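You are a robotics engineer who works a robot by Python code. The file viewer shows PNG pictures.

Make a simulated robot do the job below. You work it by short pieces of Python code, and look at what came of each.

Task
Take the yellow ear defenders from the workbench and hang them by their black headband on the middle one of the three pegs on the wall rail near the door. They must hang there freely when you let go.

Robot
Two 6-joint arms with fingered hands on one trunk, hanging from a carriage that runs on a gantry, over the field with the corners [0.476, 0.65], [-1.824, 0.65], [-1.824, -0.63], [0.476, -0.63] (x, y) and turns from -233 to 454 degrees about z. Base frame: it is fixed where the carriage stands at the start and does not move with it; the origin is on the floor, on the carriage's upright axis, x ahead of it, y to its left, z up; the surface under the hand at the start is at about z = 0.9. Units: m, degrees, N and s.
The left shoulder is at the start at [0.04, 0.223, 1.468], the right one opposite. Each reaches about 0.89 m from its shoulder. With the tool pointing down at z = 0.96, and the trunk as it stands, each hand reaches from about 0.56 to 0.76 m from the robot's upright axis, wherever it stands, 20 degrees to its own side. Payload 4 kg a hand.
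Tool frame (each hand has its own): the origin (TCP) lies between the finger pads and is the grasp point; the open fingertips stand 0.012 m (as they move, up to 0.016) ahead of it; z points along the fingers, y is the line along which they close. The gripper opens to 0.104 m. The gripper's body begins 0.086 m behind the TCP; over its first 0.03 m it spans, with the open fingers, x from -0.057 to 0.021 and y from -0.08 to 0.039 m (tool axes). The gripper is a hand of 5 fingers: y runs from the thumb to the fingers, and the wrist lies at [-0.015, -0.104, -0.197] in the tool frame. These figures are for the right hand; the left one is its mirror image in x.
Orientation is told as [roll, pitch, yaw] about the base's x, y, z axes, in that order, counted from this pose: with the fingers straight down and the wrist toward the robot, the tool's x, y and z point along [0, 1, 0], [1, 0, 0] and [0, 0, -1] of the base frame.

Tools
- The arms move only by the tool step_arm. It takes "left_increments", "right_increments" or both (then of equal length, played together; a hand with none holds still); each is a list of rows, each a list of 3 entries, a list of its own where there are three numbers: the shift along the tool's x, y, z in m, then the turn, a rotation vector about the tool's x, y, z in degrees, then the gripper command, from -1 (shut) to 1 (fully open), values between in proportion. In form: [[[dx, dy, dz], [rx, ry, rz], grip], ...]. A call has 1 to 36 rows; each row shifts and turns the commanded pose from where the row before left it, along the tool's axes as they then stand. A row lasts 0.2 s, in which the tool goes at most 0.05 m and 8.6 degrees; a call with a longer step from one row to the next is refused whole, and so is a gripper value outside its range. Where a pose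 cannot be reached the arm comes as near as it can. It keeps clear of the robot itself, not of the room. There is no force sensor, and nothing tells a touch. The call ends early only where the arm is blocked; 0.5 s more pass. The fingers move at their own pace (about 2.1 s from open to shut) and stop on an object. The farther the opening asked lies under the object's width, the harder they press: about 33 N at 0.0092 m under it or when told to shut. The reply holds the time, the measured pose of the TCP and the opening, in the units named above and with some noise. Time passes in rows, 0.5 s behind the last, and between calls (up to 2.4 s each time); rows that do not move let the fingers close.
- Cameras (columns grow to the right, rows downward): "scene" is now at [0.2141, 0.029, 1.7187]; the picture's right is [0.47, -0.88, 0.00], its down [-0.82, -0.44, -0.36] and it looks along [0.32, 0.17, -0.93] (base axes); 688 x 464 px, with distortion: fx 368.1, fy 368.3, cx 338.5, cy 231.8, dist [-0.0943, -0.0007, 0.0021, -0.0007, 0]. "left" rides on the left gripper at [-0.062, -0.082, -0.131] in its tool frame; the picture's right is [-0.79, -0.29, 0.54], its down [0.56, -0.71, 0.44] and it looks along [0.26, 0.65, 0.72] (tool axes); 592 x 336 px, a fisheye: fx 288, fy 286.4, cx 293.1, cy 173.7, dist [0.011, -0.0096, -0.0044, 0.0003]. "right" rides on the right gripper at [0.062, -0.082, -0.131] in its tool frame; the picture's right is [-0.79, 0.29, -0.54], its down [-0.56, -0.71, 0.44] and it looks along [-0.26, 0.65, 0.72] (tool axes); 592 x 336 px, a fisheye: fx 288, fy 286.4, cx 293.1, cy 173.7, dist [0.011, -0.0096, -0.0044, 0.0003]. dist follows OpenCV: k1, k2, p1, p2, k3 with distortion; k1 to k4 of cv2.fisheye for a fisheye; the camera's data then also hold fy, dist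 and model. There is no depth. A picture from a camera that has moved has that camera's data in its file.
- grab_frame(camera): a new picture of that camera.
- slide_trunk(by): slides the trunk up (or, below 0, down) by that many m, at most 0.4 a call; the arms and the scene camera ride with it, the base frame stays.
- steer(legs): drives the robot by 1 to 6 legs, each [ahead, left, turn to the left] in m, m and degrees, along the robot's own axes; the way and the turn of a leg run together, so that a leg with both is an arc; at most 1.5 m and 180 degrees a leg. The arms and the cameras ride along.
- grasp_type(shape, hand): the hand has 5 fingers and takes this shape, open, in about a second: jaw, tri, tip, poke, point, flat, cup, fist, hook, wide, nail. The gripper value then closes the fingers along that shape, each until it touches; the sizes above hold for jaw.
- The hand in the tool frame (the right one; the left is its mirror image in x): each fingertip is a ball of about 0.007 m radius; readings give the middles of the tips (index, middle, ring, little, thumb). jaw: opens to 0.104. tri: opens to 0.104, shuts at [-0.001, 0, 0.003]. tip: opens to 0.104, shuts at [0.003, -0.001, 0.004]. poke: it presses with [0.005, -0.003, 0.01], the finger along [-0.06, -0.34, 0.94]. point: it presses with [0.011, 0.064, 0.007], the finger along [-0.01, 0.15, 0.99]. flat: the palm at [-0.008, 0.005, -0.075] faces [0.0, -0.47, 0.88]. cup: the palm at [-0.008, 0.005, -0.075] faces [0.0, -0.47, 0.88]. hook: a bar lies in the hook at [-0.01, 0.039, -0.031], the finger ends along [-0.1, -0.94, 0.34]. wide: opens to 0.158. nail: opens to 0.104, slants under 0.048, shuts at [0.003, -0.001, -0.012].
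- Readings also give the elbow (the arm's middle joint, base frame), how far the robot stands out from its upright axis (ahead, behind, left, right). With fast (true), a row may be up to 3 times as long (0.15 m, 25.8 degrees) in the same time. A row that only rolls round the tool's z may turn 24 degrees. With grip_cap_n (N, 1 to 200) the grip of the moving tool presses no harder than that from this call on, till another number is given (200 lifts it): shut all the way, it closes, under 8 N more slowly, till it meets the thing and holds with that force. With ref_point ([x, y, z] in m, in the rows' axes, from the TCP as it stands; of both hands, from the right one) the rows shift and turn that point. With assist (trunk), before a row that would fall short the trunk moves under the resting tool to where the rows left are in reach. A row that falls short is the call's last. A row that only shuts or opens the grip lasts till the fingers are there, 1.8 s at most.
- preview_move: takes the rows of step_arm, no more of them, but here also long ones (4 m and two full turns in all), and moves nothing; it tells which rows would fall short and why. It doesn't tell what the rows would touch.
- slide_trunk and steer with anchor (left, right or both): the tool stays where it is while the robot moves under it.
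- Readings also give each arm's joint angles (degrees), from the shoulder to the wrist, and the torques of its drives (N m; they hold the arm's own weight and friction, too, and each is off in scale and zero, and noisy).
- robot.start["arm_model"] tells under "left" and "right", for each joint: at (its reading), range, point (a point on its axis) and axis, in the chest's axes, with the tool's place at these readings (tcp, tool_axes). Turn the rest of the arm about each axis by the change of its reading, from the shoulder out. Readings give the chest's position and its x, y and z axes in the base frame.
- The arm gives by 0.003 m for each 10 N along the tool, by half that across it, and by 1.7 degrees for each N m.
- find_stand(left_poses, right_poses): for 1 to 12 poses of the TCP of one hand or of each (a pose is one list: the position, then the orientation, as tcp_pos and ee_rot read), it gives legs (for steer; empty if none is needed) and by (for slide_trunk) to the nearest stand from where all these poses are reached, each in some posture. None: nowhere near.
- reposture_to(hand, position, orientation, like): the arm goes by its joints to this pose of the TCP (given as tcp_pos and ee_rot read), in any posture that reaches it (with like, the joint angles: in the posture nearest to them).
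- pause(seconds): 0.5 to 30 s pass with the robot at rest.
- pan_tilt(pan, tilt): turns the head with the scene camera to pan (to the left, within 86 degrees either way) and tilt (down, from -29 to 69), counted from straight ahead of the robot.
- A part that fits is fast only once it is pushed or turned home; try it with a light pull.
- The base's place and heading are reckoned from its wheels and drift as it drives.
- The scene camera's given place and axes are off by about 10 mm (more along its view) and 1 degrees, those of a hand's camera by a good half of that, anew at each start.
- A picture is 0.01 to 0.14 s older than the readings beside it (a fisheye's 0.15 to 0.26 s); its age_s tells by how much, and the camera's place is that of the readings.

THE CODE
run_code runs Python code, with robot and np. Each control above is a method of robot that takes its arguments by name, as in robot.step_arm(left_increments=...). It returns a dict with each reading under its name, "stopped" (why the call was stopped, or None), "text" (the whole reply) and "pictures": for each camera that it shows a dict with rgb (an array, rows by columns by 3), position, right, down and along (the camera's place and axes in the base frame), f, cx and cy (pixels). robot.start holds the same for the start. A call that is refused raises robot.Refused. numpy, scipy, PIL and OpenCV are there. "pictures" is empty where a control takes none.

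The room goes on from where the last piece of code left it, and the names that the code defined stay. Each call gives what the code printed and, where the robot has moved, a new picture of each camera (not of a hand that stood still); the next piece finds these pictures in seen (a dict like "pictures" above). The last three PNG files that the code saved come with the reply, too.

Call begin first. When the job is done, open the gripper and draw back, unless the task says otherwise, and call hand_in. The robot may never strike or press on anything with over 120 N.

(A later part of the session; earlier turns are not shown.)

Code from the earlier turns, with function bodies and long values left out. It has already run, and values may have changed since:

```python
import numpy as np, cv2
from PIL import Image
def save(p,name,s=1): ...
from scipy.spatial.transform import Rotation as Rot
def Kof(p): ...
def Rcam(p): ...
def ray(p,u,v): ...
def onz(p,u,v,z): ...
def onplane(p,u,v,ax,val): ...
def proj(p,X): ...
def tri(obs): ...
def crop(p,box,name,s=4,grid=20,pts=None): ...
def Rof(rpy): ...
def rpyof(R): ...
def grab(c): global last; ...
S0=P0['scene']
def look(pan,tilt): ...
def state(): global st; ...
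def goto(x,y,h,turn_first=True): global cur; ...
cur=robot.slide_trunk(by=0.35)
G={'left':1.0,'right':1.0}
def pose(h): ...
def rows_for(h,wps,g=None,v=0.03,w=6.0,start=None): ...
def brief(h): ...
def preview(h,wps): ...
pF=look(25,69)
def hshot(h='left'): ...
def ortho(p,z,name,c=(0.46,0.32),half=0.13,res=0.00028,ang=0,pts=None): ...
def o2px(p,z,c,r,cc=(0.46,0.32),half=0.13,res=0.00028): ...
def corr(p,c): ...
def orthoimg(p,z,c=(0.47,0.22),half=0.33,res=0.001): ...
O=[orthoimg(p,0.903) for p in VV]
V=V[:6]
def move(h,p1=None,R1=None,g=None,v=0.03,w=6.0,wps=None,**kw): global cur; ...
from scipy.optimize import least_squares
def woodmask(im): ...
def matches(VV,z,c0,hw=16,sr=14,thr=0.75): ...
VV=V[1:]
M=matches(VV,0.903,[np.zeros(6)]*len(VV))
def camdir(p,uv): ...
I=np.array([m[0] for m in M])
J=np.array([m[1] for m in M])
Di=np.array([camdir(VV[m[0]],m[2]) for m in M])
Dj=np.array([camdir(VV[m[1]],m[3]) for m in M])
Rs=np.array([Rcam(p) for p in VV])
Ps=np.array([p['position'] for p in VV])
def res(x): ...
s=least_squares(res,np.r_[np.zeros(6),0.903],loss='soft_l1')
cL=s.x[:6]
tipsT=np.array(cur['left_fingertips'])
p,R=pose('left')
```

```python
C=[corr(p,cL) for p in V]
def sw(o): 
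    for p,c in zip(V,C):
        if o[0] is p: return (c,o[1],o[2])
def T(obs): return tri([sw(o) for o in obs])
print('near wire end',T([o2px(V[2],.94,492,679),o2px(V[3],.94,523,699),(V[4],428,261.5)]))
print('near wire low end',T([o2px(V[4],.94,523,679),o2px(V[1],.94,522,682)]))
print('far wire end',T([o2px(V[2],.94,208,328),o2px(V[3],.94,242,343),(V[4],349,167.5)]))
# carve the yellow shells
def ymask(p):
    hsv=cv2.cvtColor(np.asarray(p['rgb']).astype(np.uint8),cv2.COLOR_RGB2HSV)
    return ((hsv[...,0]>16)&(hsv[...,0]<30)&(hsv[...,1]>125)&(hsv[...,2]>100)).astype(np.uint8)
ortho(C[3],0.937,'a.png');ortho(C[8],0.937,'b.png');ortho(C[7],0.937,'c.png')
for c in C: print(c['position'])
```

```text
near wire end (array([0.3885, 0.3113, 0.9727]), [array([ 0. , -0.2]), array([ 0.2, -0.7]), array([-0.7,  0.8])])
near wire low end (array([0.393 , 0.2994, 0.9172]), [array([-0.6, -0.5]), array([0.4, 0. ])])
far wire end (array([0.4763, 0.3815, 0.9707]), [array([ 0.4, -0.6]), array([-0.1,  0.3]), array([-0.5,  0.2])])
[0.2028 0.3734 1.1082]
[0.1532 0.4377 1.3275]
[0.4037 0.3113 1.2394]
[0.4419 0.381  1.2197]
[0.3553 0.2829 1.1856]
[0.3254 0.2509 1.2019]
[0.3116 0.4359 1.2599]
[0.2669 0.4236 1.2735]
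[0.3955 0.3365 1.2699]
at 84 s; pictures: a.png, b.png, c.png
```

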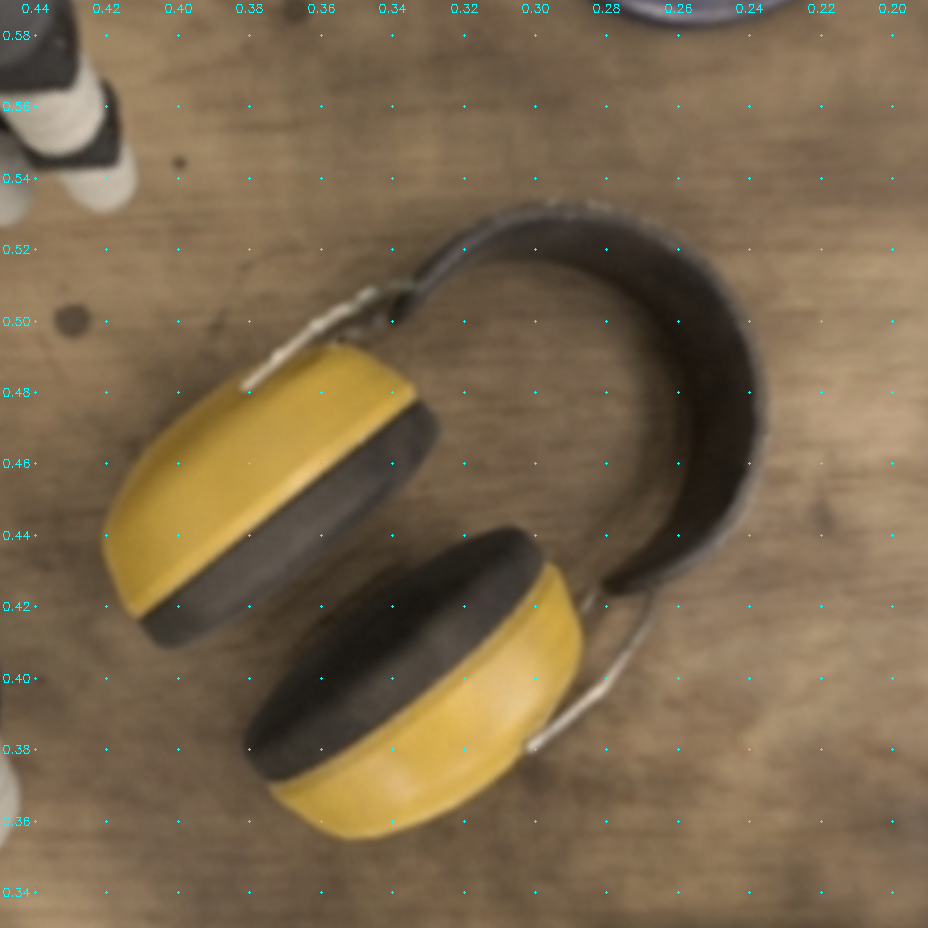

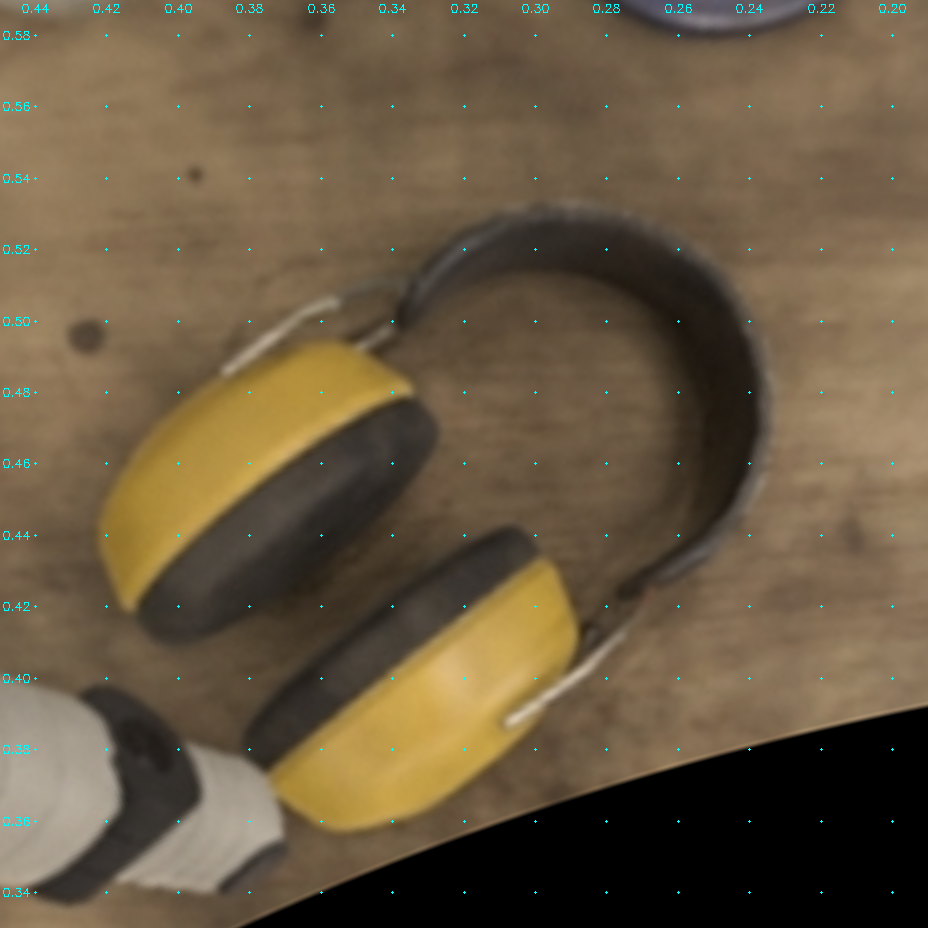

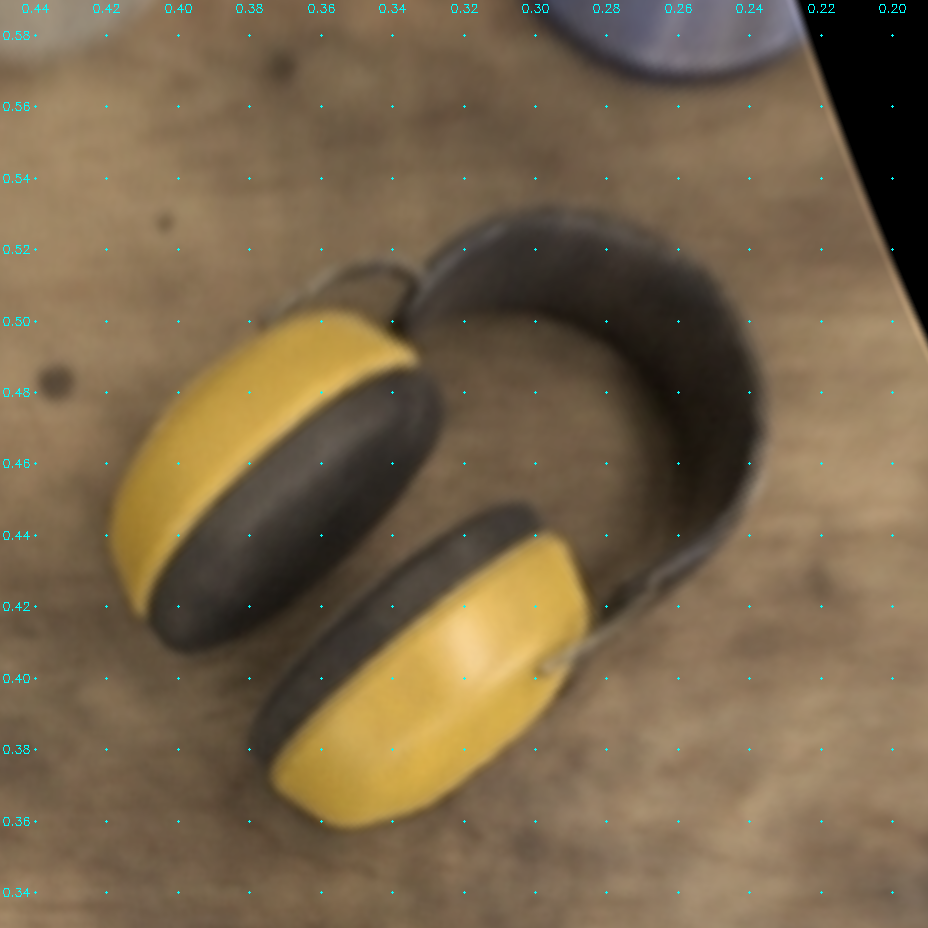

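```python
cur=robot.grasp_type(shape='wide',hand='left')
print(cur['left_fingertips'],cur['left_finger_gap'])
Rg=Rof([0,0,38.6]); cg=np.array([0.4244,0.3544,0.93])
preview('left',[(cg+[0,0,0.1],Rg),(cg,Rg)])
print(robot.find_stand(left_poses=[[*map(float,cg),0,0,38.6],[*map(float,cg+[0,0,0.15]),0,0,38.6]])['text'])
Rh=np.array([[0,0,-1],[-1,0,0],[0,1,0.]]).T
print(np.linalg.det(Rh),rpyof(Rh))
print(robot.find_stand(left_poses=[[-1.628,0.97,1.24,*map(float,rpyof(Rh))],[-1.628,0.8,1.28,*map(float,rpyof(Rh))]])['text'])
```

```text
[[-0.014, 0.0838, -0.0154], [0.0094, 0.0821, -0.0129], [0.0343, 0.084, -0.0178], [0.0591, 0.0749, -0.036], [-0.0002, -0.084, -0.014]] 0.1524
5 every row is in reach
left fingertips at the last pose, as now bent (base frame): [[0.498, 0.396, 0.945], [0.482, 0.413, 0.943], [0.468, 0.433, 0.948], [0.446, 0.447, 0.966], [0.359, 0.301, 0.944]]
legs: []
by: -0.2
1.0 [ -90.    0. -180.]
legs: [[-0.9, 0.225, 0.0], [0.0, 0.0, 15.0]]
by: -0.2
at 84 s; pictures: scene, left
```

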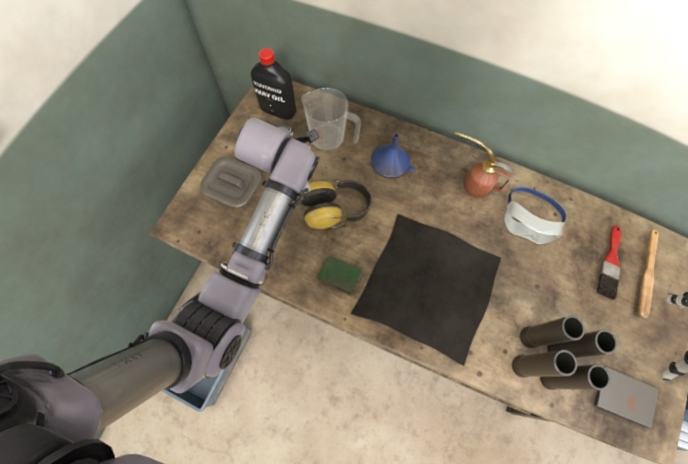

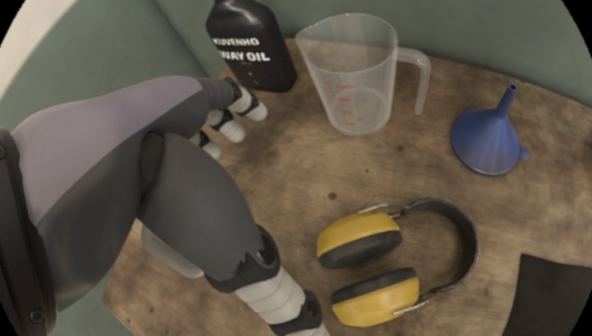

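```python
def Rz(a): return Rot.from_euler('z',a,degrees=True).as_matrix()
Rt=Rz(-90-20)@Rh
print(Rt)
preview('left',[([0.42,0.40,1.2],None),([0.42,0.30,1.33],Rt)])
Rt=Rz(-90)@Rh
preview('left',[([0.42,0.40,1.2],None),([0.45,0.38,1.33],Rt)])
Rt=Rz(-60)@Rh
preview('left',[([0.42,0.40,1.2],None),([0.42,0.45,1.33],Rt)])
```

```text
[[ 0.      0.342   0.9397]
 [ 0.      0.9397 -0.342 ]
 [-1.      0.      0.    ]]
12 left hand would fall short: row 8, 9, 10, 11, 12 (row 8: the arm would meet the robot's body; short by 0.01 m and 5.0 degrees; another posture of the arm reaches the last pose; with assist the robot looks for a place from which the rows are in reach)
left fingertips at the last pose, as now bent (base frame): [[0.435, 0.384, 1.344], [0.436, 0.381, 1.32], [0.432, 0.385, 1.296], [0.412, 0.382, 1.271], [0.38, 0.225, 1.33]]
13 left hand would fall short: row 10, 11, 12, 13 (row 10: the arm would meet the robot's body; short by 0.004 m and 2.0 degrees; another posture of the arm reaches the last pose; with assist the robot looks for a place from which the rows are in reach)
left fingertips at the last pose, as now bent (base frame): [[0.435, 0.464, 1.344], [0.437, 0.462, 1.32], [0.432, 0.464, 1.296], [0.414, 0.455, 1.271], [0.437, 0.296, 1.33]]
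15 left hand would fall short: row 15 (row 15: joint 6 at its end (1 is at the shoulder); short by 0.002 m and 3.0 degrees; the last pose is in reach with the trunk moved by -0.25 m; with assist the robot looks for a place from which the rows are in reach)
left fingertips at the last pose, as now bent (base frame): [[0.365, 0.515, 1.344], [0.368, 0.514, 1.32], [0.362, 0.513, 1.296], [0.351, 0.496, 1.271], [0.451, 0.37, 1.33]]
at 84 s; pictures: scene
```

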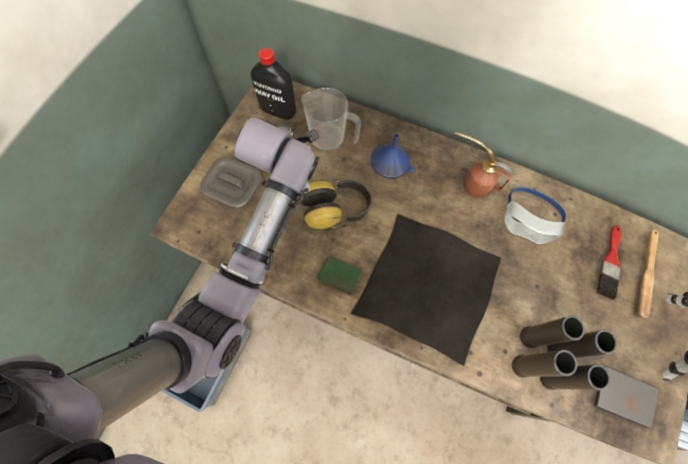

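```python
AM=robot.start['arm_model']
def fk(h,q):
    m=AM[h]; R=np.eye(3); t=np.zeros(3); pts=[]
    for i in range(7):
        a=np.array(m['axis'][i]); c=np.array(m['point'][i]); pts.append(R@c+t)
        if np.linalg.norm(a)<0.5: continue
        Ri=Rot.from_rotvec(a/np.linalg.norm(a)*np.radians(q[i]-m['at'][i])).as_matrix()
        t=R@(c-Ri@c)+t; R=R@Ri
    return R@np.array(m['tcp'])+t, R@np.array(m['tool_axes']).T, np.array(pts)
idx=[0,1,3,4,5,6]
def ik(h,p,R,q0):
    rg=np.array(AM[h]['range'])[idx]
    def f(x):
        q=np.zeros(7);q[idx]=x; pp,RR,_=fk(h,q)
        return np.r_[(pp-p)*100,Rot.from_matrix(R.T@RR).as_rotvec()*20]
    x0=np.clip(np.array(q0,float)[idx],rg[:,0]+.01,rg[:,1]-.01)
    s=least_squares(f,x0,bounds=(rg[:,0],rg[:,1]),max_nfev=40)
    q=np.zeros(7);q[idx]=s.x; return q,np.linalg.norm(s.fun)
def chest(): return np.array(cur['chest position']),np.array(cur['chest axes']).T
cp,cR=chest(); pp,RR,_=fk('left',cur['left_joint angles']); print(cp+cR@pp,rpyof(cR@RR),cur['left_tcp_pos'])
q0=cur['left_joint angles']
np.set_printoptions(precision=3,suppress=True,linewidth=150)
for yaw in (-15,0,15,30):
  for pos in [(0.62,0.3,-0.2),(0.62,0.45,-0.2),(0.55,0.5,-0.2),(0.65,0.4,-0.1),(0.6,0.4,-0.3)]:
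    Rt=Rz(-90+yaw)@Rh
    q,e=ik('left',np.array(pos),Rt,[10,10,0,100,-70,-50,0])
    print(yaw,pos,np.round(q),round(e,2))
```

```text
[0.4216 0.4018 1.1173] [-14.7931  10.0154  45.0592] [0.4199, 0.4005, 1.1181]
-15 (0.62, 0.3, -0.2) [  8.  -3.   0. 102. -52. -29. 135.] 0.0
-15 (0.62, 0.45, -0.2) [  6.  26.   0.  95. -41. -27. 155.] 0.0
-15 (0.55, 0.5, -0.2) [ -9.  44.   0. 104. -39. -34. 172.] 1.51
-15 (0.65, 0.4, -0.1) [ 20.  16.   0. 105. -24. -43. 123.] 0.0
-15 (0.6, 0.4, -0.3) [  1.  18.   0.  89. -64. -22. 172.] 1.32
0 (0.62, 0.3, -0.2) [ 11.  -8.   0.  95. -78. -39. 154.] 0.0
0 (0.62, 0.45, -0.2) [ 10.  17.   0.  93. -56. -40. 158.] 0.0
0 (0.55, 0.5, -0.2) [ -4.  33.   0. 103. -50. -45. 170.] 0.0
0 (0.65, 0.4, -0.1) [ 24.   6.   0.  99. -48. -49. 134.] 0.0
0 (0.6, 0.4, -0.3) [  4.  10.   0.  87. -73. -37. 172.] 1.32
15 (0.62, 0.3, -0.2) [ 16. -13.   0.  87. -93. -54. 164.] 0.0
15 (0.62, 0.45, -0.2) [ 16.   9.   0.  87. -70. -53. 163.] 0.0
15 (0.55, 0.5, -0.2) [  4.  21.   0. 100. -60. -57. 164.] 0.0
15 (0.65, 0.4, -0.1) [ 28.   0.   0.  91. -69. -57. 145.] 0.0
15 (0.6, 0.4, -0.3) [  9.   3.   0.  83. -81. -51. 172.] 1.74
30 (0.62, 0.3, -0.2) [  24.  -15.    0.   74. -101.  -71.  171.] 0.0
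30 (0.62, 0.45, -0.2) [ 23.   4.   0.  77. -81. -66. 169.] 0.0
30 (0.55, 0.5, -0.2) [ 12.  13.   0.  92. -71. -68. 165.] 0.0
30 (0.65, 0.4, -0.1) [ 35.  -3.   0.  79. -83. -70. 155.] 0.0
30 (0.6, 0.4, -0.3) [ 16.  -2.   0.  75. -86. -66. 172.] 2.6
at 84 s; pictures: none, as the robot has not moved
```

```python
Rt=Rz(-90-10)@Rh
pt=cp+cR@np.array([0.65,0.4,-0.1])
wps=[([0.44,0.45,1.25],None),(pt,Rt)]
preview('left',wps)
ok=move('left',wps=wps)
pG=look(38,45)
p,R=pose('left')
print(proj(pG,p))
def planeview(pic,p,R,name,ax=(1,2),off=0.0,half=0.13,res=0.0003,c=(0,-0.04),extra=None):
    n=int(2*half/res); a=(np.arange(n)-n/2)*res
    U,W=np.meshgrid(a,a); X=np.full((n*n,3),off,float)
    X[:,ax[0]]=c[0]-U.ravel(); X[:,ax[1]]=c[1]-W.ravel()
    uv=proj(pic,p+X@R.T).astype(np.float32)
    im=np.ascontiguousarray(cv2.remap(np.asarray(pic['rgb']).astype(np.uint8),uv[:,0].reshape(n,n),uv[:,1].reshape(n,n),cv2.INTER_CUBIC))
    for gx in np.arange(np.ceil((c[1]-half)/0.02)*0.02,c[1]+half,0.02):
        r=int((c[1]-gx)/res+n/2); cv2.putText(im,'%.2f'%gx,(2,r+4),0,0.4,(0,255,255),1)
        for gy in np.arange(np.ceil((c[0]-half)/0.02)*0.02,c[0]+half,0.02):
            cc=int((c[0]-gy)/res+n/2); cv2.circle(im,(cc,r),1,(0,255,255),-1); cv2.putText(im,'%.2f'%gy,(cc-14,12),0,0.4,(0,255,255),1)
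    if extra is not None:
        for e in extra: cv2.circle(im,(int((c[0]-e[ax[0]])/res+n/2),int((c[1]-e[ax[1]])/res+n/2)),3,(255,0,0),-1)
    Image.fromarray(im).save(name)
planeview(pG,p,R,'a.png',extra=cur['left_fingertips'])
```

```text
14 every row is in reach
left fingertips at the last pose, as now bent (base frame): [[0.501, 0.6, 1.499], [0.502, 0.597, 1.475], [0.498, 0.6, 1.451], [0.479, 0.594, 1.426], [0.473, 0.434, 1.485]]
left pos [0.5005, 0.515, 1.4834] rot [-90.1, 0.1, 80.2] gap 0.1554 q [21.1, 12.2, 0.0, 103.2, -33.2, -44.6, 127.5] stopped None
[[330.301 169.243]]
at 91 s; pictures: scene, left, a.png
```

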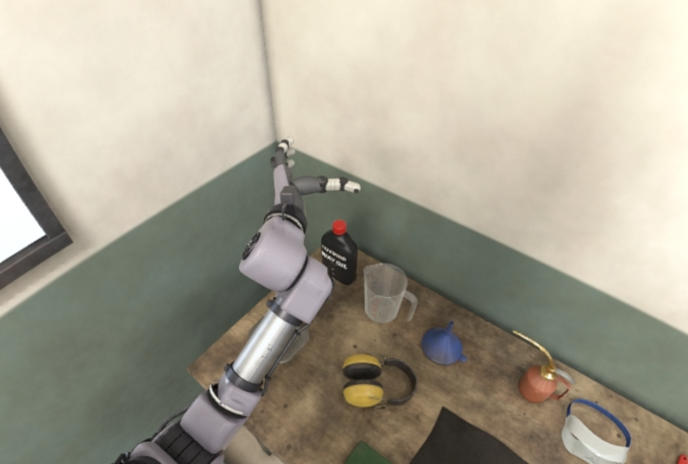

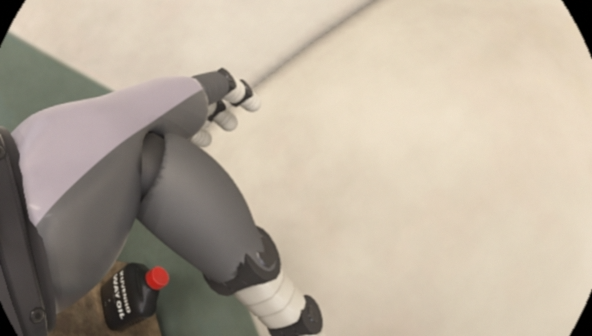

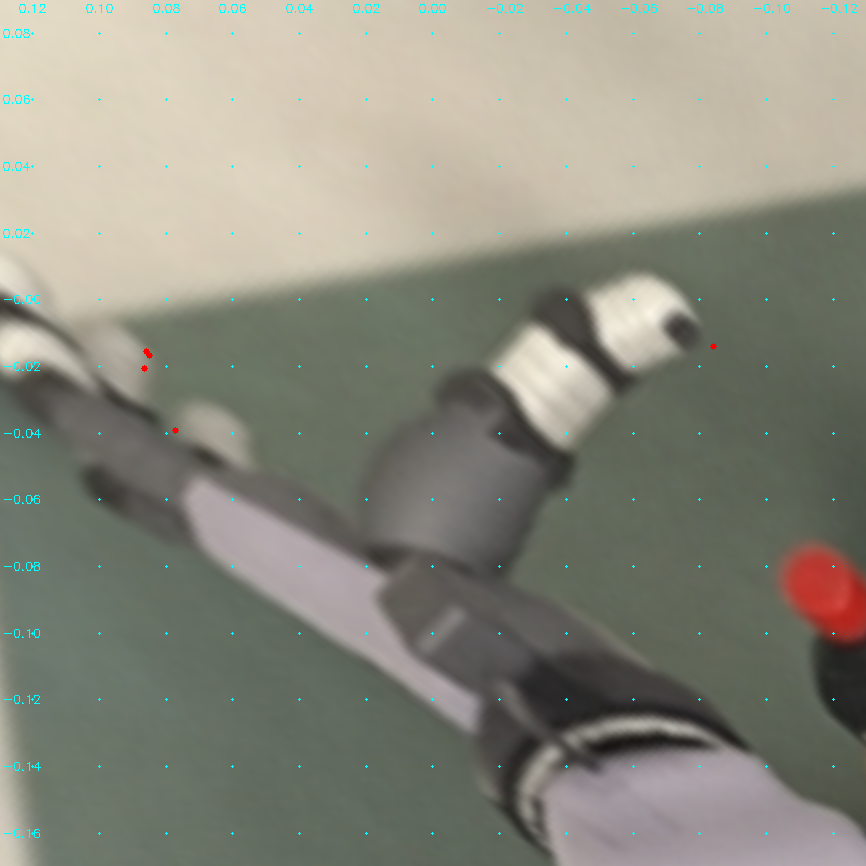

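```python
from scipy.ndimage import map_coordinates,gaussian_filter
def bandframe(x):
    yaw,tilt=x[3],x[4]
    v=np.array([np.cos(yaw)*np.cos(tilt),np.sin(yaw)*np.cos(tilt),-np.sin(tilt)]); u=np.array([-np.sin(yaw),np.cos(yaw),0]); n=np.cross(v,u)
    return v,u,n
def bandpts(x,ang,rad,h):
    v,u,n=bandframe(x); a=np.radians(np.array(ang))[:,None]
    return x[:3]+rad*(np.cos(a)*v+np.sin(a)*u)+h*n
xb=np.array([0.478,0.288,0.925,np.radians(-51.4),np.radians(8),0.055,0.03])
angs=np.arange(-50,61,5.)
TH=0.005
use=[2,3,4,5,6,7,8]
Gr={i:gaussian_filter(np.asarray(C[i]['rgb']).astype(float)[...,0]-np.asarray(C[i]['rgb']).astype(float)[...,2]*0.6,0.6) for i in use}
for it in range(4):
    obs=[]
    for i in use:
        for kind,(rad,h,sg) in enumerate([(xb[5],xb[6]/2,1),(xb[5]-TH,-xb[6]/2,-1)]):
            a=proj(C[i],bandpts(xb,angs,rad,h)); b=proj(C[i],bandpts(xb,angs+1,rad,h)); o=proj(C[i],bandpts(xb,angs,rad+0.002,h))
            for k in range(len(angs)):
                t=b[k]-a[k]; nn=np.array([t[1],-t[0]])/np.linalg.norm(t)
                if nn@(o[k]-a[k])<0: nn=-nn
                nn=nn*sg
                ss=np.arange(-6,6.01,0.25); pr=map_coordinates(Gr[i],(a[k]+ss[:,None]*nn)[:,::-1].T,order=1)
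                g=np.gradient(pr); j=np.argmax(g)
                if 1<j<len(ss)-2: obs.append((i,kind,angs[k],a[k]+ss[j]*nn,nn))
    def f(x):
        e=[]
        for i,kind,an,pt,nn in obs:
            rad,h=[(x[5],x[6]/2),(x[5]-TH,-x[6]/2)][kind]
            e.append((proj(C[i],bandpts(x,[an],rad,h))[0]-pt)@nn)
        return np.r_[e,(x[3]-np.radians(-51.4))*1000]
    s=least_squares(f,xb,loss='soft_l1',f_scale=0.5); xb=s.x
    print(xb,np.degrees(xb[3:5]),np.median(np.abs(s.fun)),len(obs))
aa=np.arange(-90,91,10.)
pts=np.vstack([bandpts(xb,aa,xb[5],xb[6]/2),bandpts(xb,aa,xb[5]-TH,-xb[6]/2)])
crop(C[4],(380,100,540,260),'a.png',5,0,pts);u,v=proj(C[7],xb[:3])[0].astype(int);crop(C[7],(u-70,v-70,u+70,v+70),'b.png',6,0,pts)
print(bandpts(xb,[0,32],xb[5]-TH/2,0))
```

```text
[ 0.479  0.289  0.926 -0.897  0.202  0.053  0.031] [-51.403  11.578] 0.5550787215939588 296
[ 0.481  0.287  0.929 -0.897  0.272  0.051  0.03 ] [-51.404  15.609] 0.6804122207724048 303
[ 0.482  0.285  0.93  -0.897  0.294  0.049  0.03 ] [-51.404  16.816] 0.6594680423695064 292
[ 0.482  0.285  0.93  -0.897  0.292  0.049  0.03 ] [-51.404  16.757] 0.736730582854263 295
[[0.51  0.251 0.916]
 [0.525 0.271 0.918]]
at 91 s; pictures: a.png, b.png
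```

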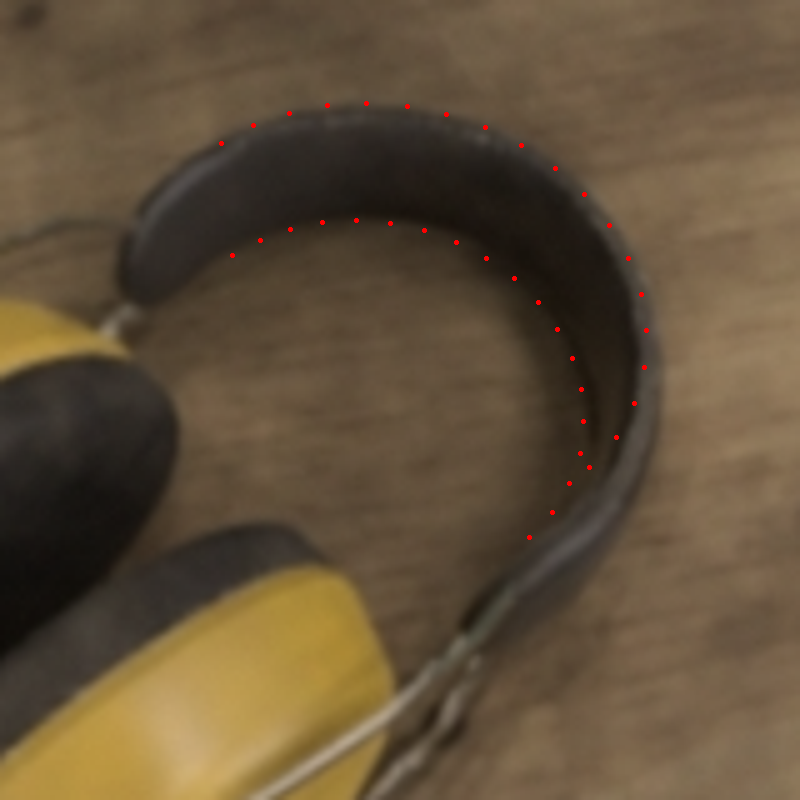

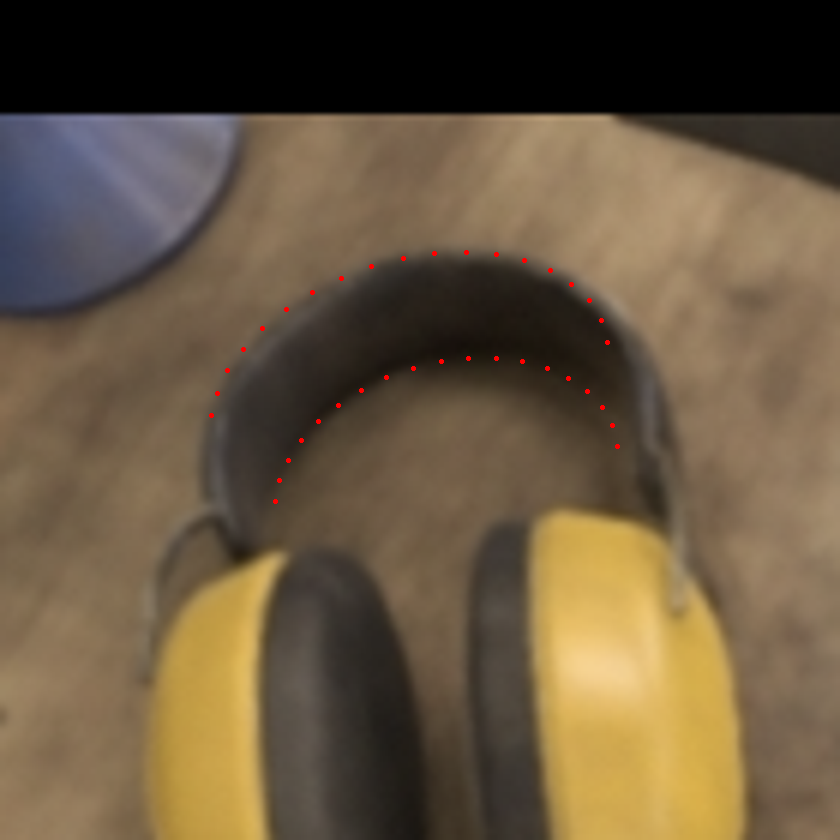

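```python
xb=np.array([0.4785,0.288,0.925,np.radians(-51.4),np.radians(10),0.054,0.03])
vb,ub,nb=bandframe(xb)
PH=32
rb=np.cos(np.radians(PH))*vb+np.sin(np.radians(PH))*ub
Rg=np.array([np.cross(rb,-nb),rb,-nb]).T
pg=xb[:3]+0.051*rb; pg[2]=0.918
print(pg,rpyof(Rg))
cupc=np.array([0.4244,0.3544,0.939])
def piv(th):
    Q=Rot.from_rotvec(-ub*np.radians(th)).as_matrix()
    e=np.radians(th-10); h=np.hypot(0.0515*np.sin(e),0.04*np.cos(e))
    c=cupc.copy(); c[2]=0.899+h
    return c+Q@(pg-cupc),Q@Rg
print(piv(100)[1]@Rg.T@vb)
for dz in (0,-0.1,-0.2):
    q=np.array([20,5,0,70,10,-60,-10.]); print('dz',dz)
    for th in (0,15,30,45,60,75,90):
        p,R=piv(th); q,e=ik('left',cR.T@(p-cp-[0,0,dz]),cR.T@R,q); pts=fk('left',q)[2]@cR.T+cp+[0,0,dz]
        print(th,p,np.round(q),round(e,2),'wrist',pts[5],pts[6],'elbow',pts[3])
Rhang=np.array([[-np.cos(np.radians(PH)),0,-np.sin(np.radians(PH))],[-np.sin(np.radians(PH)),0,np.cos(np.radians(PH))],[0,1,0]]).T
for yaw in (-15,0):
  for pos in [(0.65,0.3,-0.1),(0.65,0.3,0.0),(0.65,0.4,-0.1),(0.65,0.2,0.0),(0.7,0.3,0.05)]:
    q,e=ik('left',np.array(pos),Rz(-90+yaw)@Rhang,[10,10,0,100,-40,20,40])
    print(yaw,pos,np.round(q),round(e,2))
```

```text
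[0.526 0.272 0.918] [  5.338   8.468 -19.005]
[ 0. -0.  1.]
dz 0
0 [0.526 0.272 0.918] [ 44.  -9.   0.   9.  -9. -18.  -9.] 6.18 wrist [0.388 0.301 1.156] [0.419 0.296 1.112] elbow [0.148 0.288 1.361]
15 [0.527 0.271 0.952] [ 45.  -6.   0.  14.  26. -18. -37.] 2.94 wrist [0.391 0.33  1.153] [0.427 0.318 1.113] elbow [0.154 0.306 1.364]
30 [0.522 0.277 0.986] [ 44.   1.   0.  19.  65. -25. -67.] 0.35 wrist [0.387 0.372 1.141] [0.426 0.351 1.109] elbow [0.151 0.343 1.358]
45 [0.512 0.289 1.019] [ 32.   6.   0.  39.  85. -34. -73.] 0.0 wrist [0.359 0.413 1.125] [0.403 0.386 1.105] elbow [0.098 0.377 1.311]
60 [0.498 0.307 1.047] [ 33.  12.   0.  29. 118. -46. -96.] 0.0 wrist [0.331 0.448 1.1  ] [0.377 0.418 1.093] elbow [0.098 0.412 1.318]
75 [0.48  0.33  1.067] [  34.   15.    0.   19.  137.  -61. -107.] 1.27 wrist [0.3   0.469 1.078] [0.347 0.441 1.083] elbow [0.1   0.431 1.326]
90 [0.459 0.355 1.078] [  31.   17.    0.   16.  149.  -72. -108.] 3.38 wrist [0.269 0.482 1.06 ] [0.316 0.457 1.074] elbow [0.085 0.441 1.318]
dz -0.1
0 [0.526 0.272 0.918] [ 52.  -9.   0.   9.  -7. -32. -10.] 0.9 wrist [0.443 0.294 1.132] [0.471 0.289 1.084] elbow [0.177 0.284 1.302]
15 [0.527 0.271 0.952] [ 59.  -5.   0.   2.  26. -27. -35.] 1.95 wrist [0.447 0.337 1.135] [0.478 0.322 1.093] elbow [0.2   0.309 1.336]
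30 [0.522 0.277 0.986] [ 60.   3.   0.   2.  68. -35. -70.] 4.1 wrist [0.435 0.397 1.12 ] [0.471 0.371 1.088] elbow [0.204 0.358 1.341]
45 [0.512 0.289 1.019] [ 57.  11.   0.   2. 100. -49. -92.] 4.9 wrist [0.404 0.447 1.088] [0.444 0.413 1.072] elbow [0.19  0.402 1.325]
60 [0.498 0.307 1.047] [  52.   15.    0.    2.  120.  -63. -103.] 4.51 wrist [0.37  0.477 1.055] [0.412 0.442 1.054] elbow [0.171 0.428 1.304]
75 [0.48  0.33  1.067] [  47.   17.    0.    2.  135.  -75. -106.] 3.29 wrist [0.337 0.492 1.027] [0.38  0.46  1.039] elbow [0.153 0.442 1.284]
90 [0.459 0.355 1.078] [  43.   19.    0.    2.  147.  -85. -107.] 1.41 wrist [0.307 0.5   1.002] [0.349 0.472 1.024] elbow [0.134 0.45  1.266]
dz -0.2
0 [0.526 0.272 0.918] [ 42. -11.   0.  48.  -6. -62. -14.] 0.0 wrist [0.455 0.292 1.129] [0.481 0.288 1.081] elbow [0.141 0.275 1.156]
15 [0.527 0.271 0.952] [ 35.  -8.   0.  67.   8. -63. -17.] 0.0 wrist [0.423 0.333 1.14 ] [0.456 0.319 1.099] elbow [0.108 0.294 1.121]
30 [0.522 0.277 0.986] [ 28.  -3.   0.  81.  23. -60. -18.] 0.0 wrist [0.39  0.374 1.139] [0.43  0.352 1.107] elbow [0.078 0.323 1.096]
45 [0.512 0.289 1.019] [ 22.   4.   0.  89.  41. -52. -19.] 0.0 wrist [0.359 0.413 1.125] [0.403 0.386 1.105] elbow [0.046 0.363 1.077]
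60 [0.498 0.307 1.047] [ 16.  12.   0.  94.  64. -41. -24.] 0.0 wrist [0.331 0.448 1.1  ] [0.377 0.418 1.093] elbow [0.013 0.409 1.069]
75 [0.48  0.33  1.067] [ 12.  20.   0.  92. 102. -32. -46.] 0.0 wrist [0.309 0.475 1.063] [0.355 0.446 1.07 ] elbow [-0.013  0.461  1.076]
90 [0.459 0.355 1.078] [ 11.  26.   0.  79. 147. -40. -80.] 0.0 wrist [0.294 0.494 1.018] [0.338 0.467 1.038] elbow [-0.018  0.491  1.088]
-15 (0.65, 0.3, -0.1) [ 14.  24.   0. 112. 127.  15. -70.] 0.0
-15 (0.65, 0.3, 0.0) [ 25.  11.   0. 100. -52.  -9.  97.] 0.0
-15 (0.65, 0.4, -0.1) [ 13.  37.   0. 107. 111.  16. -41.] 0.0
-15 (0.65, 0.2, 0.0) [ 25. -10.   0. 100. -61.  -6.  86.] 0.38
-15 (0.7, 0.3, 0.05) [ 37.   5.   0.  96. -23. -13.  63.] 0.0
0 (0.65, 0.3, -0.1) [  17.   11.    0.   92. -114.  -23.  154.] 0.0
0 (0.65, 0.3, 0.0) [ 25.   5.   0.  99. -81. -19. 112.] 0.0
0 (0.65, 0.4, -0.1) [  16.   27.    0.   87. -109.  -25.  166.] 0.0
0 (0.65, 0.2, 0.0) [  25.  -12.    0.   98. -100.  -17.  115.] 0.0
0 (0.7, 0.3, 0.05) [ 37.   3.   0.  89. -76. -19. 105.] 0.0
at 91 s; pictures: none, as the robot has not moved
```

```python
print('tube',tri([(S0,533,390),(pF,571,329)]),tri([(S0,573,410),(pF,604,342)]))
for (bx,by,bh,cz) in [(-0.1,0.0,0,1.45),(-0.12,0.2,-15,1.45),(-0.1,0.3,-28,1.45),(-0.05,0.4,-40,1.45)]:
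    q=np.array([20,5,0,70,10,-60,-10.]); print(bx,by,bh,cz); c_=np.array([bx,by,cz]);R_=Rz(bh)
    for th in (0,20,40,60,80):
        p,R=piv(th); q,e=ik('left',R_.T@(p-c_),R_.T@R,q); pts=fk('left',q)[2]@R_.T+c_
        print(th,p,np.round(q),round(e,2),'wrist',pts[5],'elbow',pts[3])
```

```text
tube (array([ 0.34 , -0.276,  1.07 ]), [array([-0.4, -0.4]), array([0.4, 0.3])]) (array([ 0.337, -0.344,  1.085]), [array([-0.3, -0.3]), array([0.3, 0.2])])
-0.1 0.0 0 1.45
0 [0.526 0.272 0.918] [ 32.   1.   0.  57.   7. -60. -23.] 0.0 wrist [0.455 0.292 1.129] elbow [0.148 0.228 1.174]
20 [0.526 0.272 0.964] [ 23.   8.   0.  75.  30. -58. -25.] 0.0 wrist [0.412 0.346 1.141] elbow [0.101 0.273 1.148]
40 [0.516 0.284 1.009] [ 15.  19.   0.  85.  59. -48. -28.] 0.0 wrist [0.369 0.4   1.131] elbow [0.054 0.334 1.143]
60 [0.498 0.307 1.047] [ 10.  30.   0.  84. 103. -37. -49.] 0.0 wrist [0.331 0.448 1.1  ] elbow [0.019 0.397 1.162]
80 [0.473 0.338 1.072] [ 10.  35.   0.  67. 149. -50. -82.] 0.0 wrist [0.303 0.482 1.049] elbow [0.018 0.422 1.179]
-0.12 0.2 -15 1.45
0 [0.526 0.272 0.918] [ 27.  -5.   0.  63.  -9. -61.  -3.] 0.0 wrist [0.455 0.292 1.129] elbow [0.142 0.328 1.157]
20 [0.526 0.272 0.964] [ 16.  -1.   0.  84.   8. -55.  -5.] 0.0 wrist [0.412 0.346 1.141] elbow [0.095 0.368 1.128]
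40 [0.516 0.284 1.009] [  6.   7.   0.  97.  27. -41.  -5.] 0.0 wrist [0.369 0.4   1.131] elbow [0.051 0.425 1.113]
60 [0.498 0.307 1.047] [ -3.  16.   0. 103.  58. -21. -17.] 0.0 wrist [0.331 0.447 1.1  ] elbow [0.014 0.496 1.119]
80 [0.473 0.338 1.072] [  -6.   33.    0.   89.  164.  -25. -100.] 0.76 wrist [0.309 0.484 1.054] elbow [0.026 0.584 1.159]
-0.1 0.3 -28 1.45
0 [0.526 0.272 0.918] [ 19.  -4.   0.  73. -14. -65.  10.] 0.0 wrist [0.455 0.292 1.129] elbow [0.156 0.391 1.136]
20 [0.526 0.272 0.964] [  9.  -1.   0.  91.  -3. -54.  11.] 0.0 wrist [0.412 0.346 1.141] elbow [0.11  0.436 1.114]
40 [0.516 0.284 1.009] [ -2.   4.   0. 103.   7. -37.  14.] 0.0 wrist [0.369 0.4   1.131] elbow [0.067 0.494 1.106]
60 [0.498 0.307 1.047] [-12.  10.   0. 107.  18. -12.  16.] 0.0 wrist [0.331 0.447 1.1  ] elbow [0.03  0.55  1.112]
80 [0.473 0.338 1.072] [-18.  11.   0.  99.   4.  21.  38.] 0.0 wrist [0.303 0.482 1.049] elbow [0.008 0.573 1.119]
-0.05 0.4 -40 1.45
0 [0.526 0.272 0.918] [ 13.  -6.   0.  81. -21. -69.  22.] 0.0 wrist [0.455 0.292 1.129] elbow [0.184 0.451 1.123]
20 [0.526 0.272 0.964] [  2.  -5.   0.  97. -17. -55.  25.] 0.0 wrist [0.412 0.346 1.141] elbow [0.137 0.496 1.108]
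40 [0.516 0.284 1.009] [ -9.  -3.   0. 107. -17. -34.  32.] 0.0 wrist [0.369 0.4   1.131] elbow [0.092 0.549 1.106]
60 [0.498 0.307 1.047] [-20.  14.   0. 100. -95. -10. 135.] 0.0 wrist [0.331 0.447 1.099] elbow [0.112 0.666 1.127]
80 [0.473 0.338 1.072] [ -27.   19.    0.  103. -125.  -26.  172.] 2.57 wrist [0.293 0.47  1.078] elbow [0.106 0.709 1.147]
at 91 s; pictures: none, as the robot has not moved
```

```python
cur=robot.grasp_type(shape='jaw',hand='left')
move('left',wps=[([0.46,0.45,1.28],Rof([0,0,-10]))],g=-0.15)
p,R=pose('right'); move('right',p+[0.04,0,0.05])
goto(-0.1,0.0,cur['robot x, y, heading'][2])
cur=robot.slide_trunk(by=1.45-cur['chest position'][2])
brief('left');brief('right')
move('left',pg-0.11*Rg[:,2],Rg)
H1=corr(hshot(),cL)
aa=np.arange(-90,91,10.)
bp=np.vstack([bandpts(xb,aa,xb[5],xb[6]/2),bandpts(xb,aa,xb[5]-TH,-xb[6]/2)])
ortho(H1,0.937,'a.png')
def woodshift(pa,pb,z=0.8992):
    A=orthoimg(pa,z,c=(0.47,0.3),half=0.3)[0];B=orthoimg(pb,z,c=(0.47,0.3),half=0.3)[0]
    def prep(im):
        g=cv2.cvtColor(im,cv2.COLOR_RGB2GRAY).astype(np.float32)
        return cv2.GaussianBlur(g,(0,0),1.5)-cv2.GaussianBlur(g,(0,0),6),cv2.erode(woodmask(im),np.ones((41,41),np.uint8),borderValue=0)
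    (ga,ma),(gb,mb)=prep(A),prep(B); out=[];hw=16;sr=20
    for r in range(40,560,12):
        for c in range(40,560,12):
            if ma[r,c] and mb[r,c]:
                S=cv2.matchTemplate(gb[r-hw-sr:r+hw+sr+1,c-hw-sr:c+hw+sr+1],ga[r-hw:r+hw+1,c-hw:c+hw+1],cv2.TM_CCOEFF_NORMED)
                _,mx,_,(x,y)=cv2.minMaxLoc(S)
                if mx>0.7: out.append((-(y-sr)*0.001,-(x-sr)*0.001))
    out=np.array(out); return len(out),np.median(out,0),out.std(0)
for k in (2,3,4,8): print(woodshift(C[k],H1))
crop(H1,(260,120,480,336),'b.png',4,0,bp)
```

```text
left pos [0.4602, 0.4497, 1.2801] rot [-0.3, 0.1, -10.1] gap 0.045 q [31.8, 14.3, 0.0, 95.7, 20.3, -90.7, -6.2] stopped None
right pos [0.3395, -0.3105, 1.3606] rot [-0.1, -0.1, -0.3] gap 0.1038 q [14.5, 51.8, 0.0, 122.6, 46.6, -89.2, 25.1] stopped None
goto [-0.1003, -0.0007, -0.0] None
left pos [0.51, 0.3331, 1.1452] rot [0.0, 0.3, -10.0] gap 0.045 q [31.9, 14.1, 0.0, 95.4, 19.9, -90.6, -6.4] stopped None
right pos [0.3896, -0.4264, 1.2247] rot [-0.1, -0.1, -0.2] gap 0.1038 q [14.4, 51.8, 0.0, 122.8, 46.4, -89.2, 25.2] stopped None
left pos [0.5381, 0.2566, 1.0269] rot [5.2, 8.6, -18.8] gap 0.045 q [34.9, -0.6, 0.0, 71.0, 4.4, -77.5, -20.3] stopped None
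(166, array([0.001, 0.   ]), array([0., 0.]))
(127, array([0., 0.]), array([0.001, 0.001]))
(183, array([0.001, 0.   ]), array([0.001, 0.001]))
(220, array([0.   , 0.001]), array([0., 0.]))
at 103 s; pictures: scene, right, left, a.png, b.png
```

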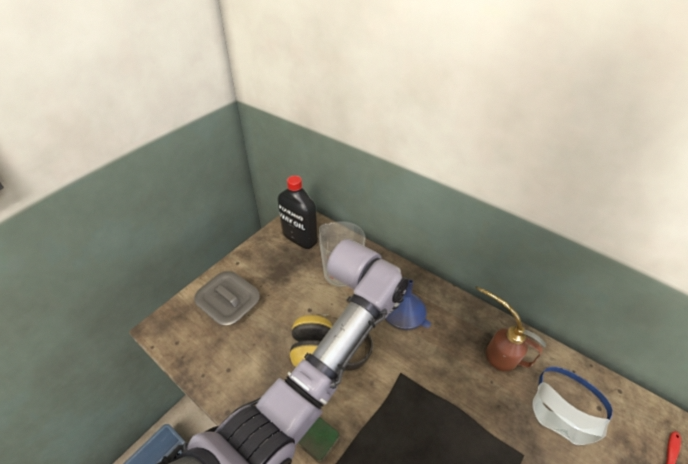

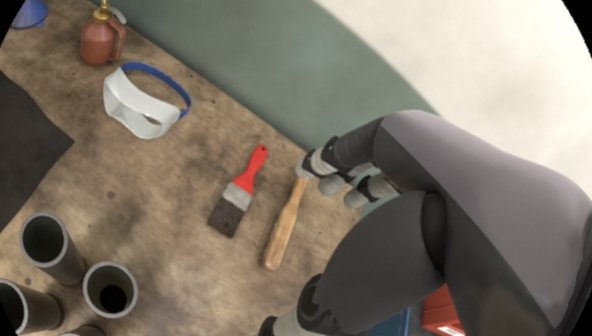

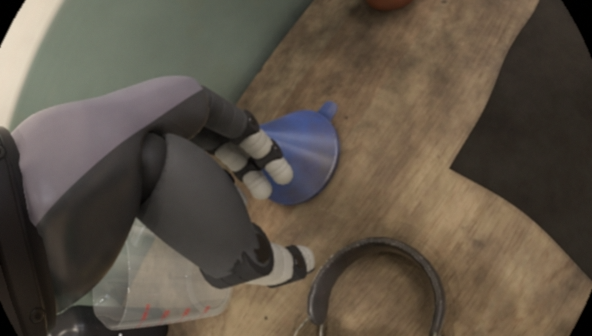

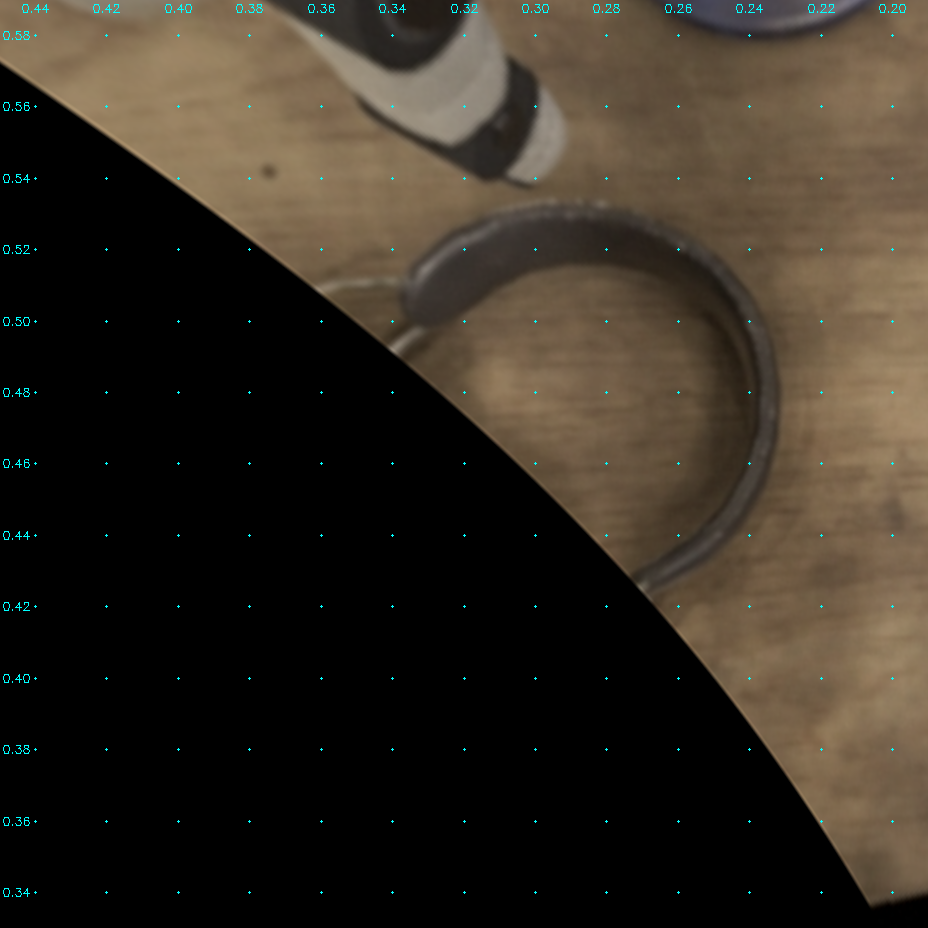

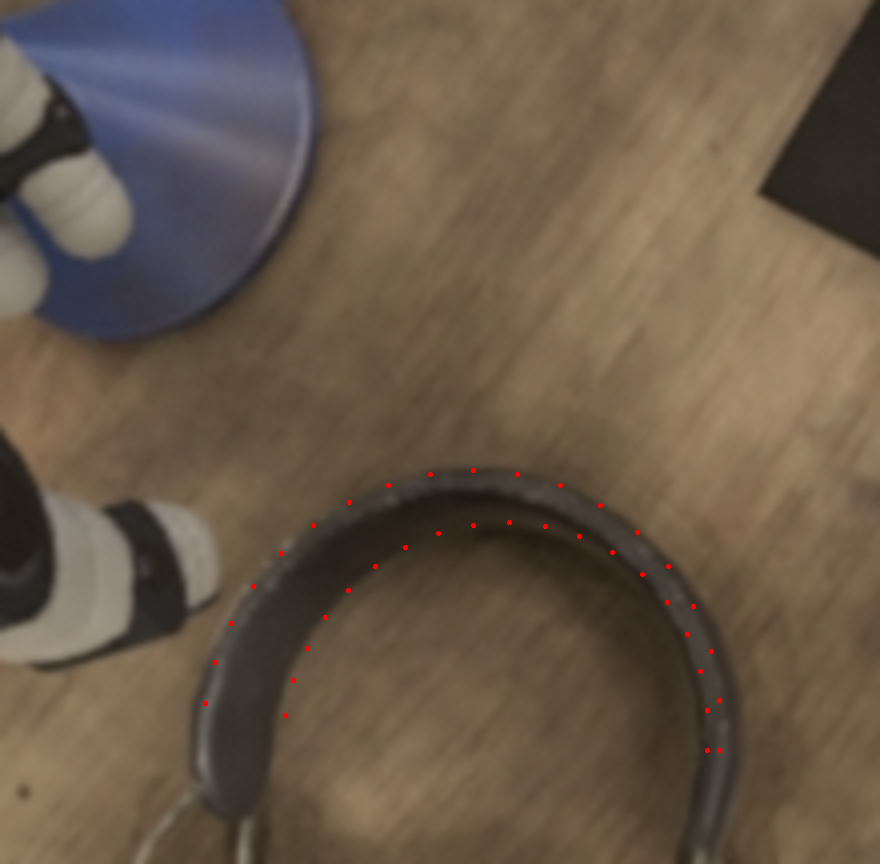

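```python
print(cur['left_fingertips'])
move('left',pg-0.04*Rg[:,2],Rg,v=0.02)
H2=corr(hshot(),cL); crop(H2,(200,120,480,336),'a.png',4,0,bp)
p,R=pose('left'); print(p+np.array(cur['left_fingertips'])@R.T)
```

```text
[[-0.0075, 0.029, 0.0047], [0.0103, 0.0285, 0.0039], [0.0275, 0.0296, -0.0001], [0.0493, 0.0301, -0.012], [-0.0001, -0.03, 0.0034]]
left pos [0.5303, 0.2674, 0.9558] rot [5.1, 8.4, -19.3] gap 0.045 q [32.6, 0.8, 0.0, 62.2, 6.4, -66.3, -22.4] stopped None
[[0.554 0.252 0.946]
 [0.56  0.268 0.949]
 [0.567 0.283 0.954]
 [0.577 0.302 0.968]
 [0.502 0.278 0.957]]
at 105 s; pictures: scene, left, a.png
```

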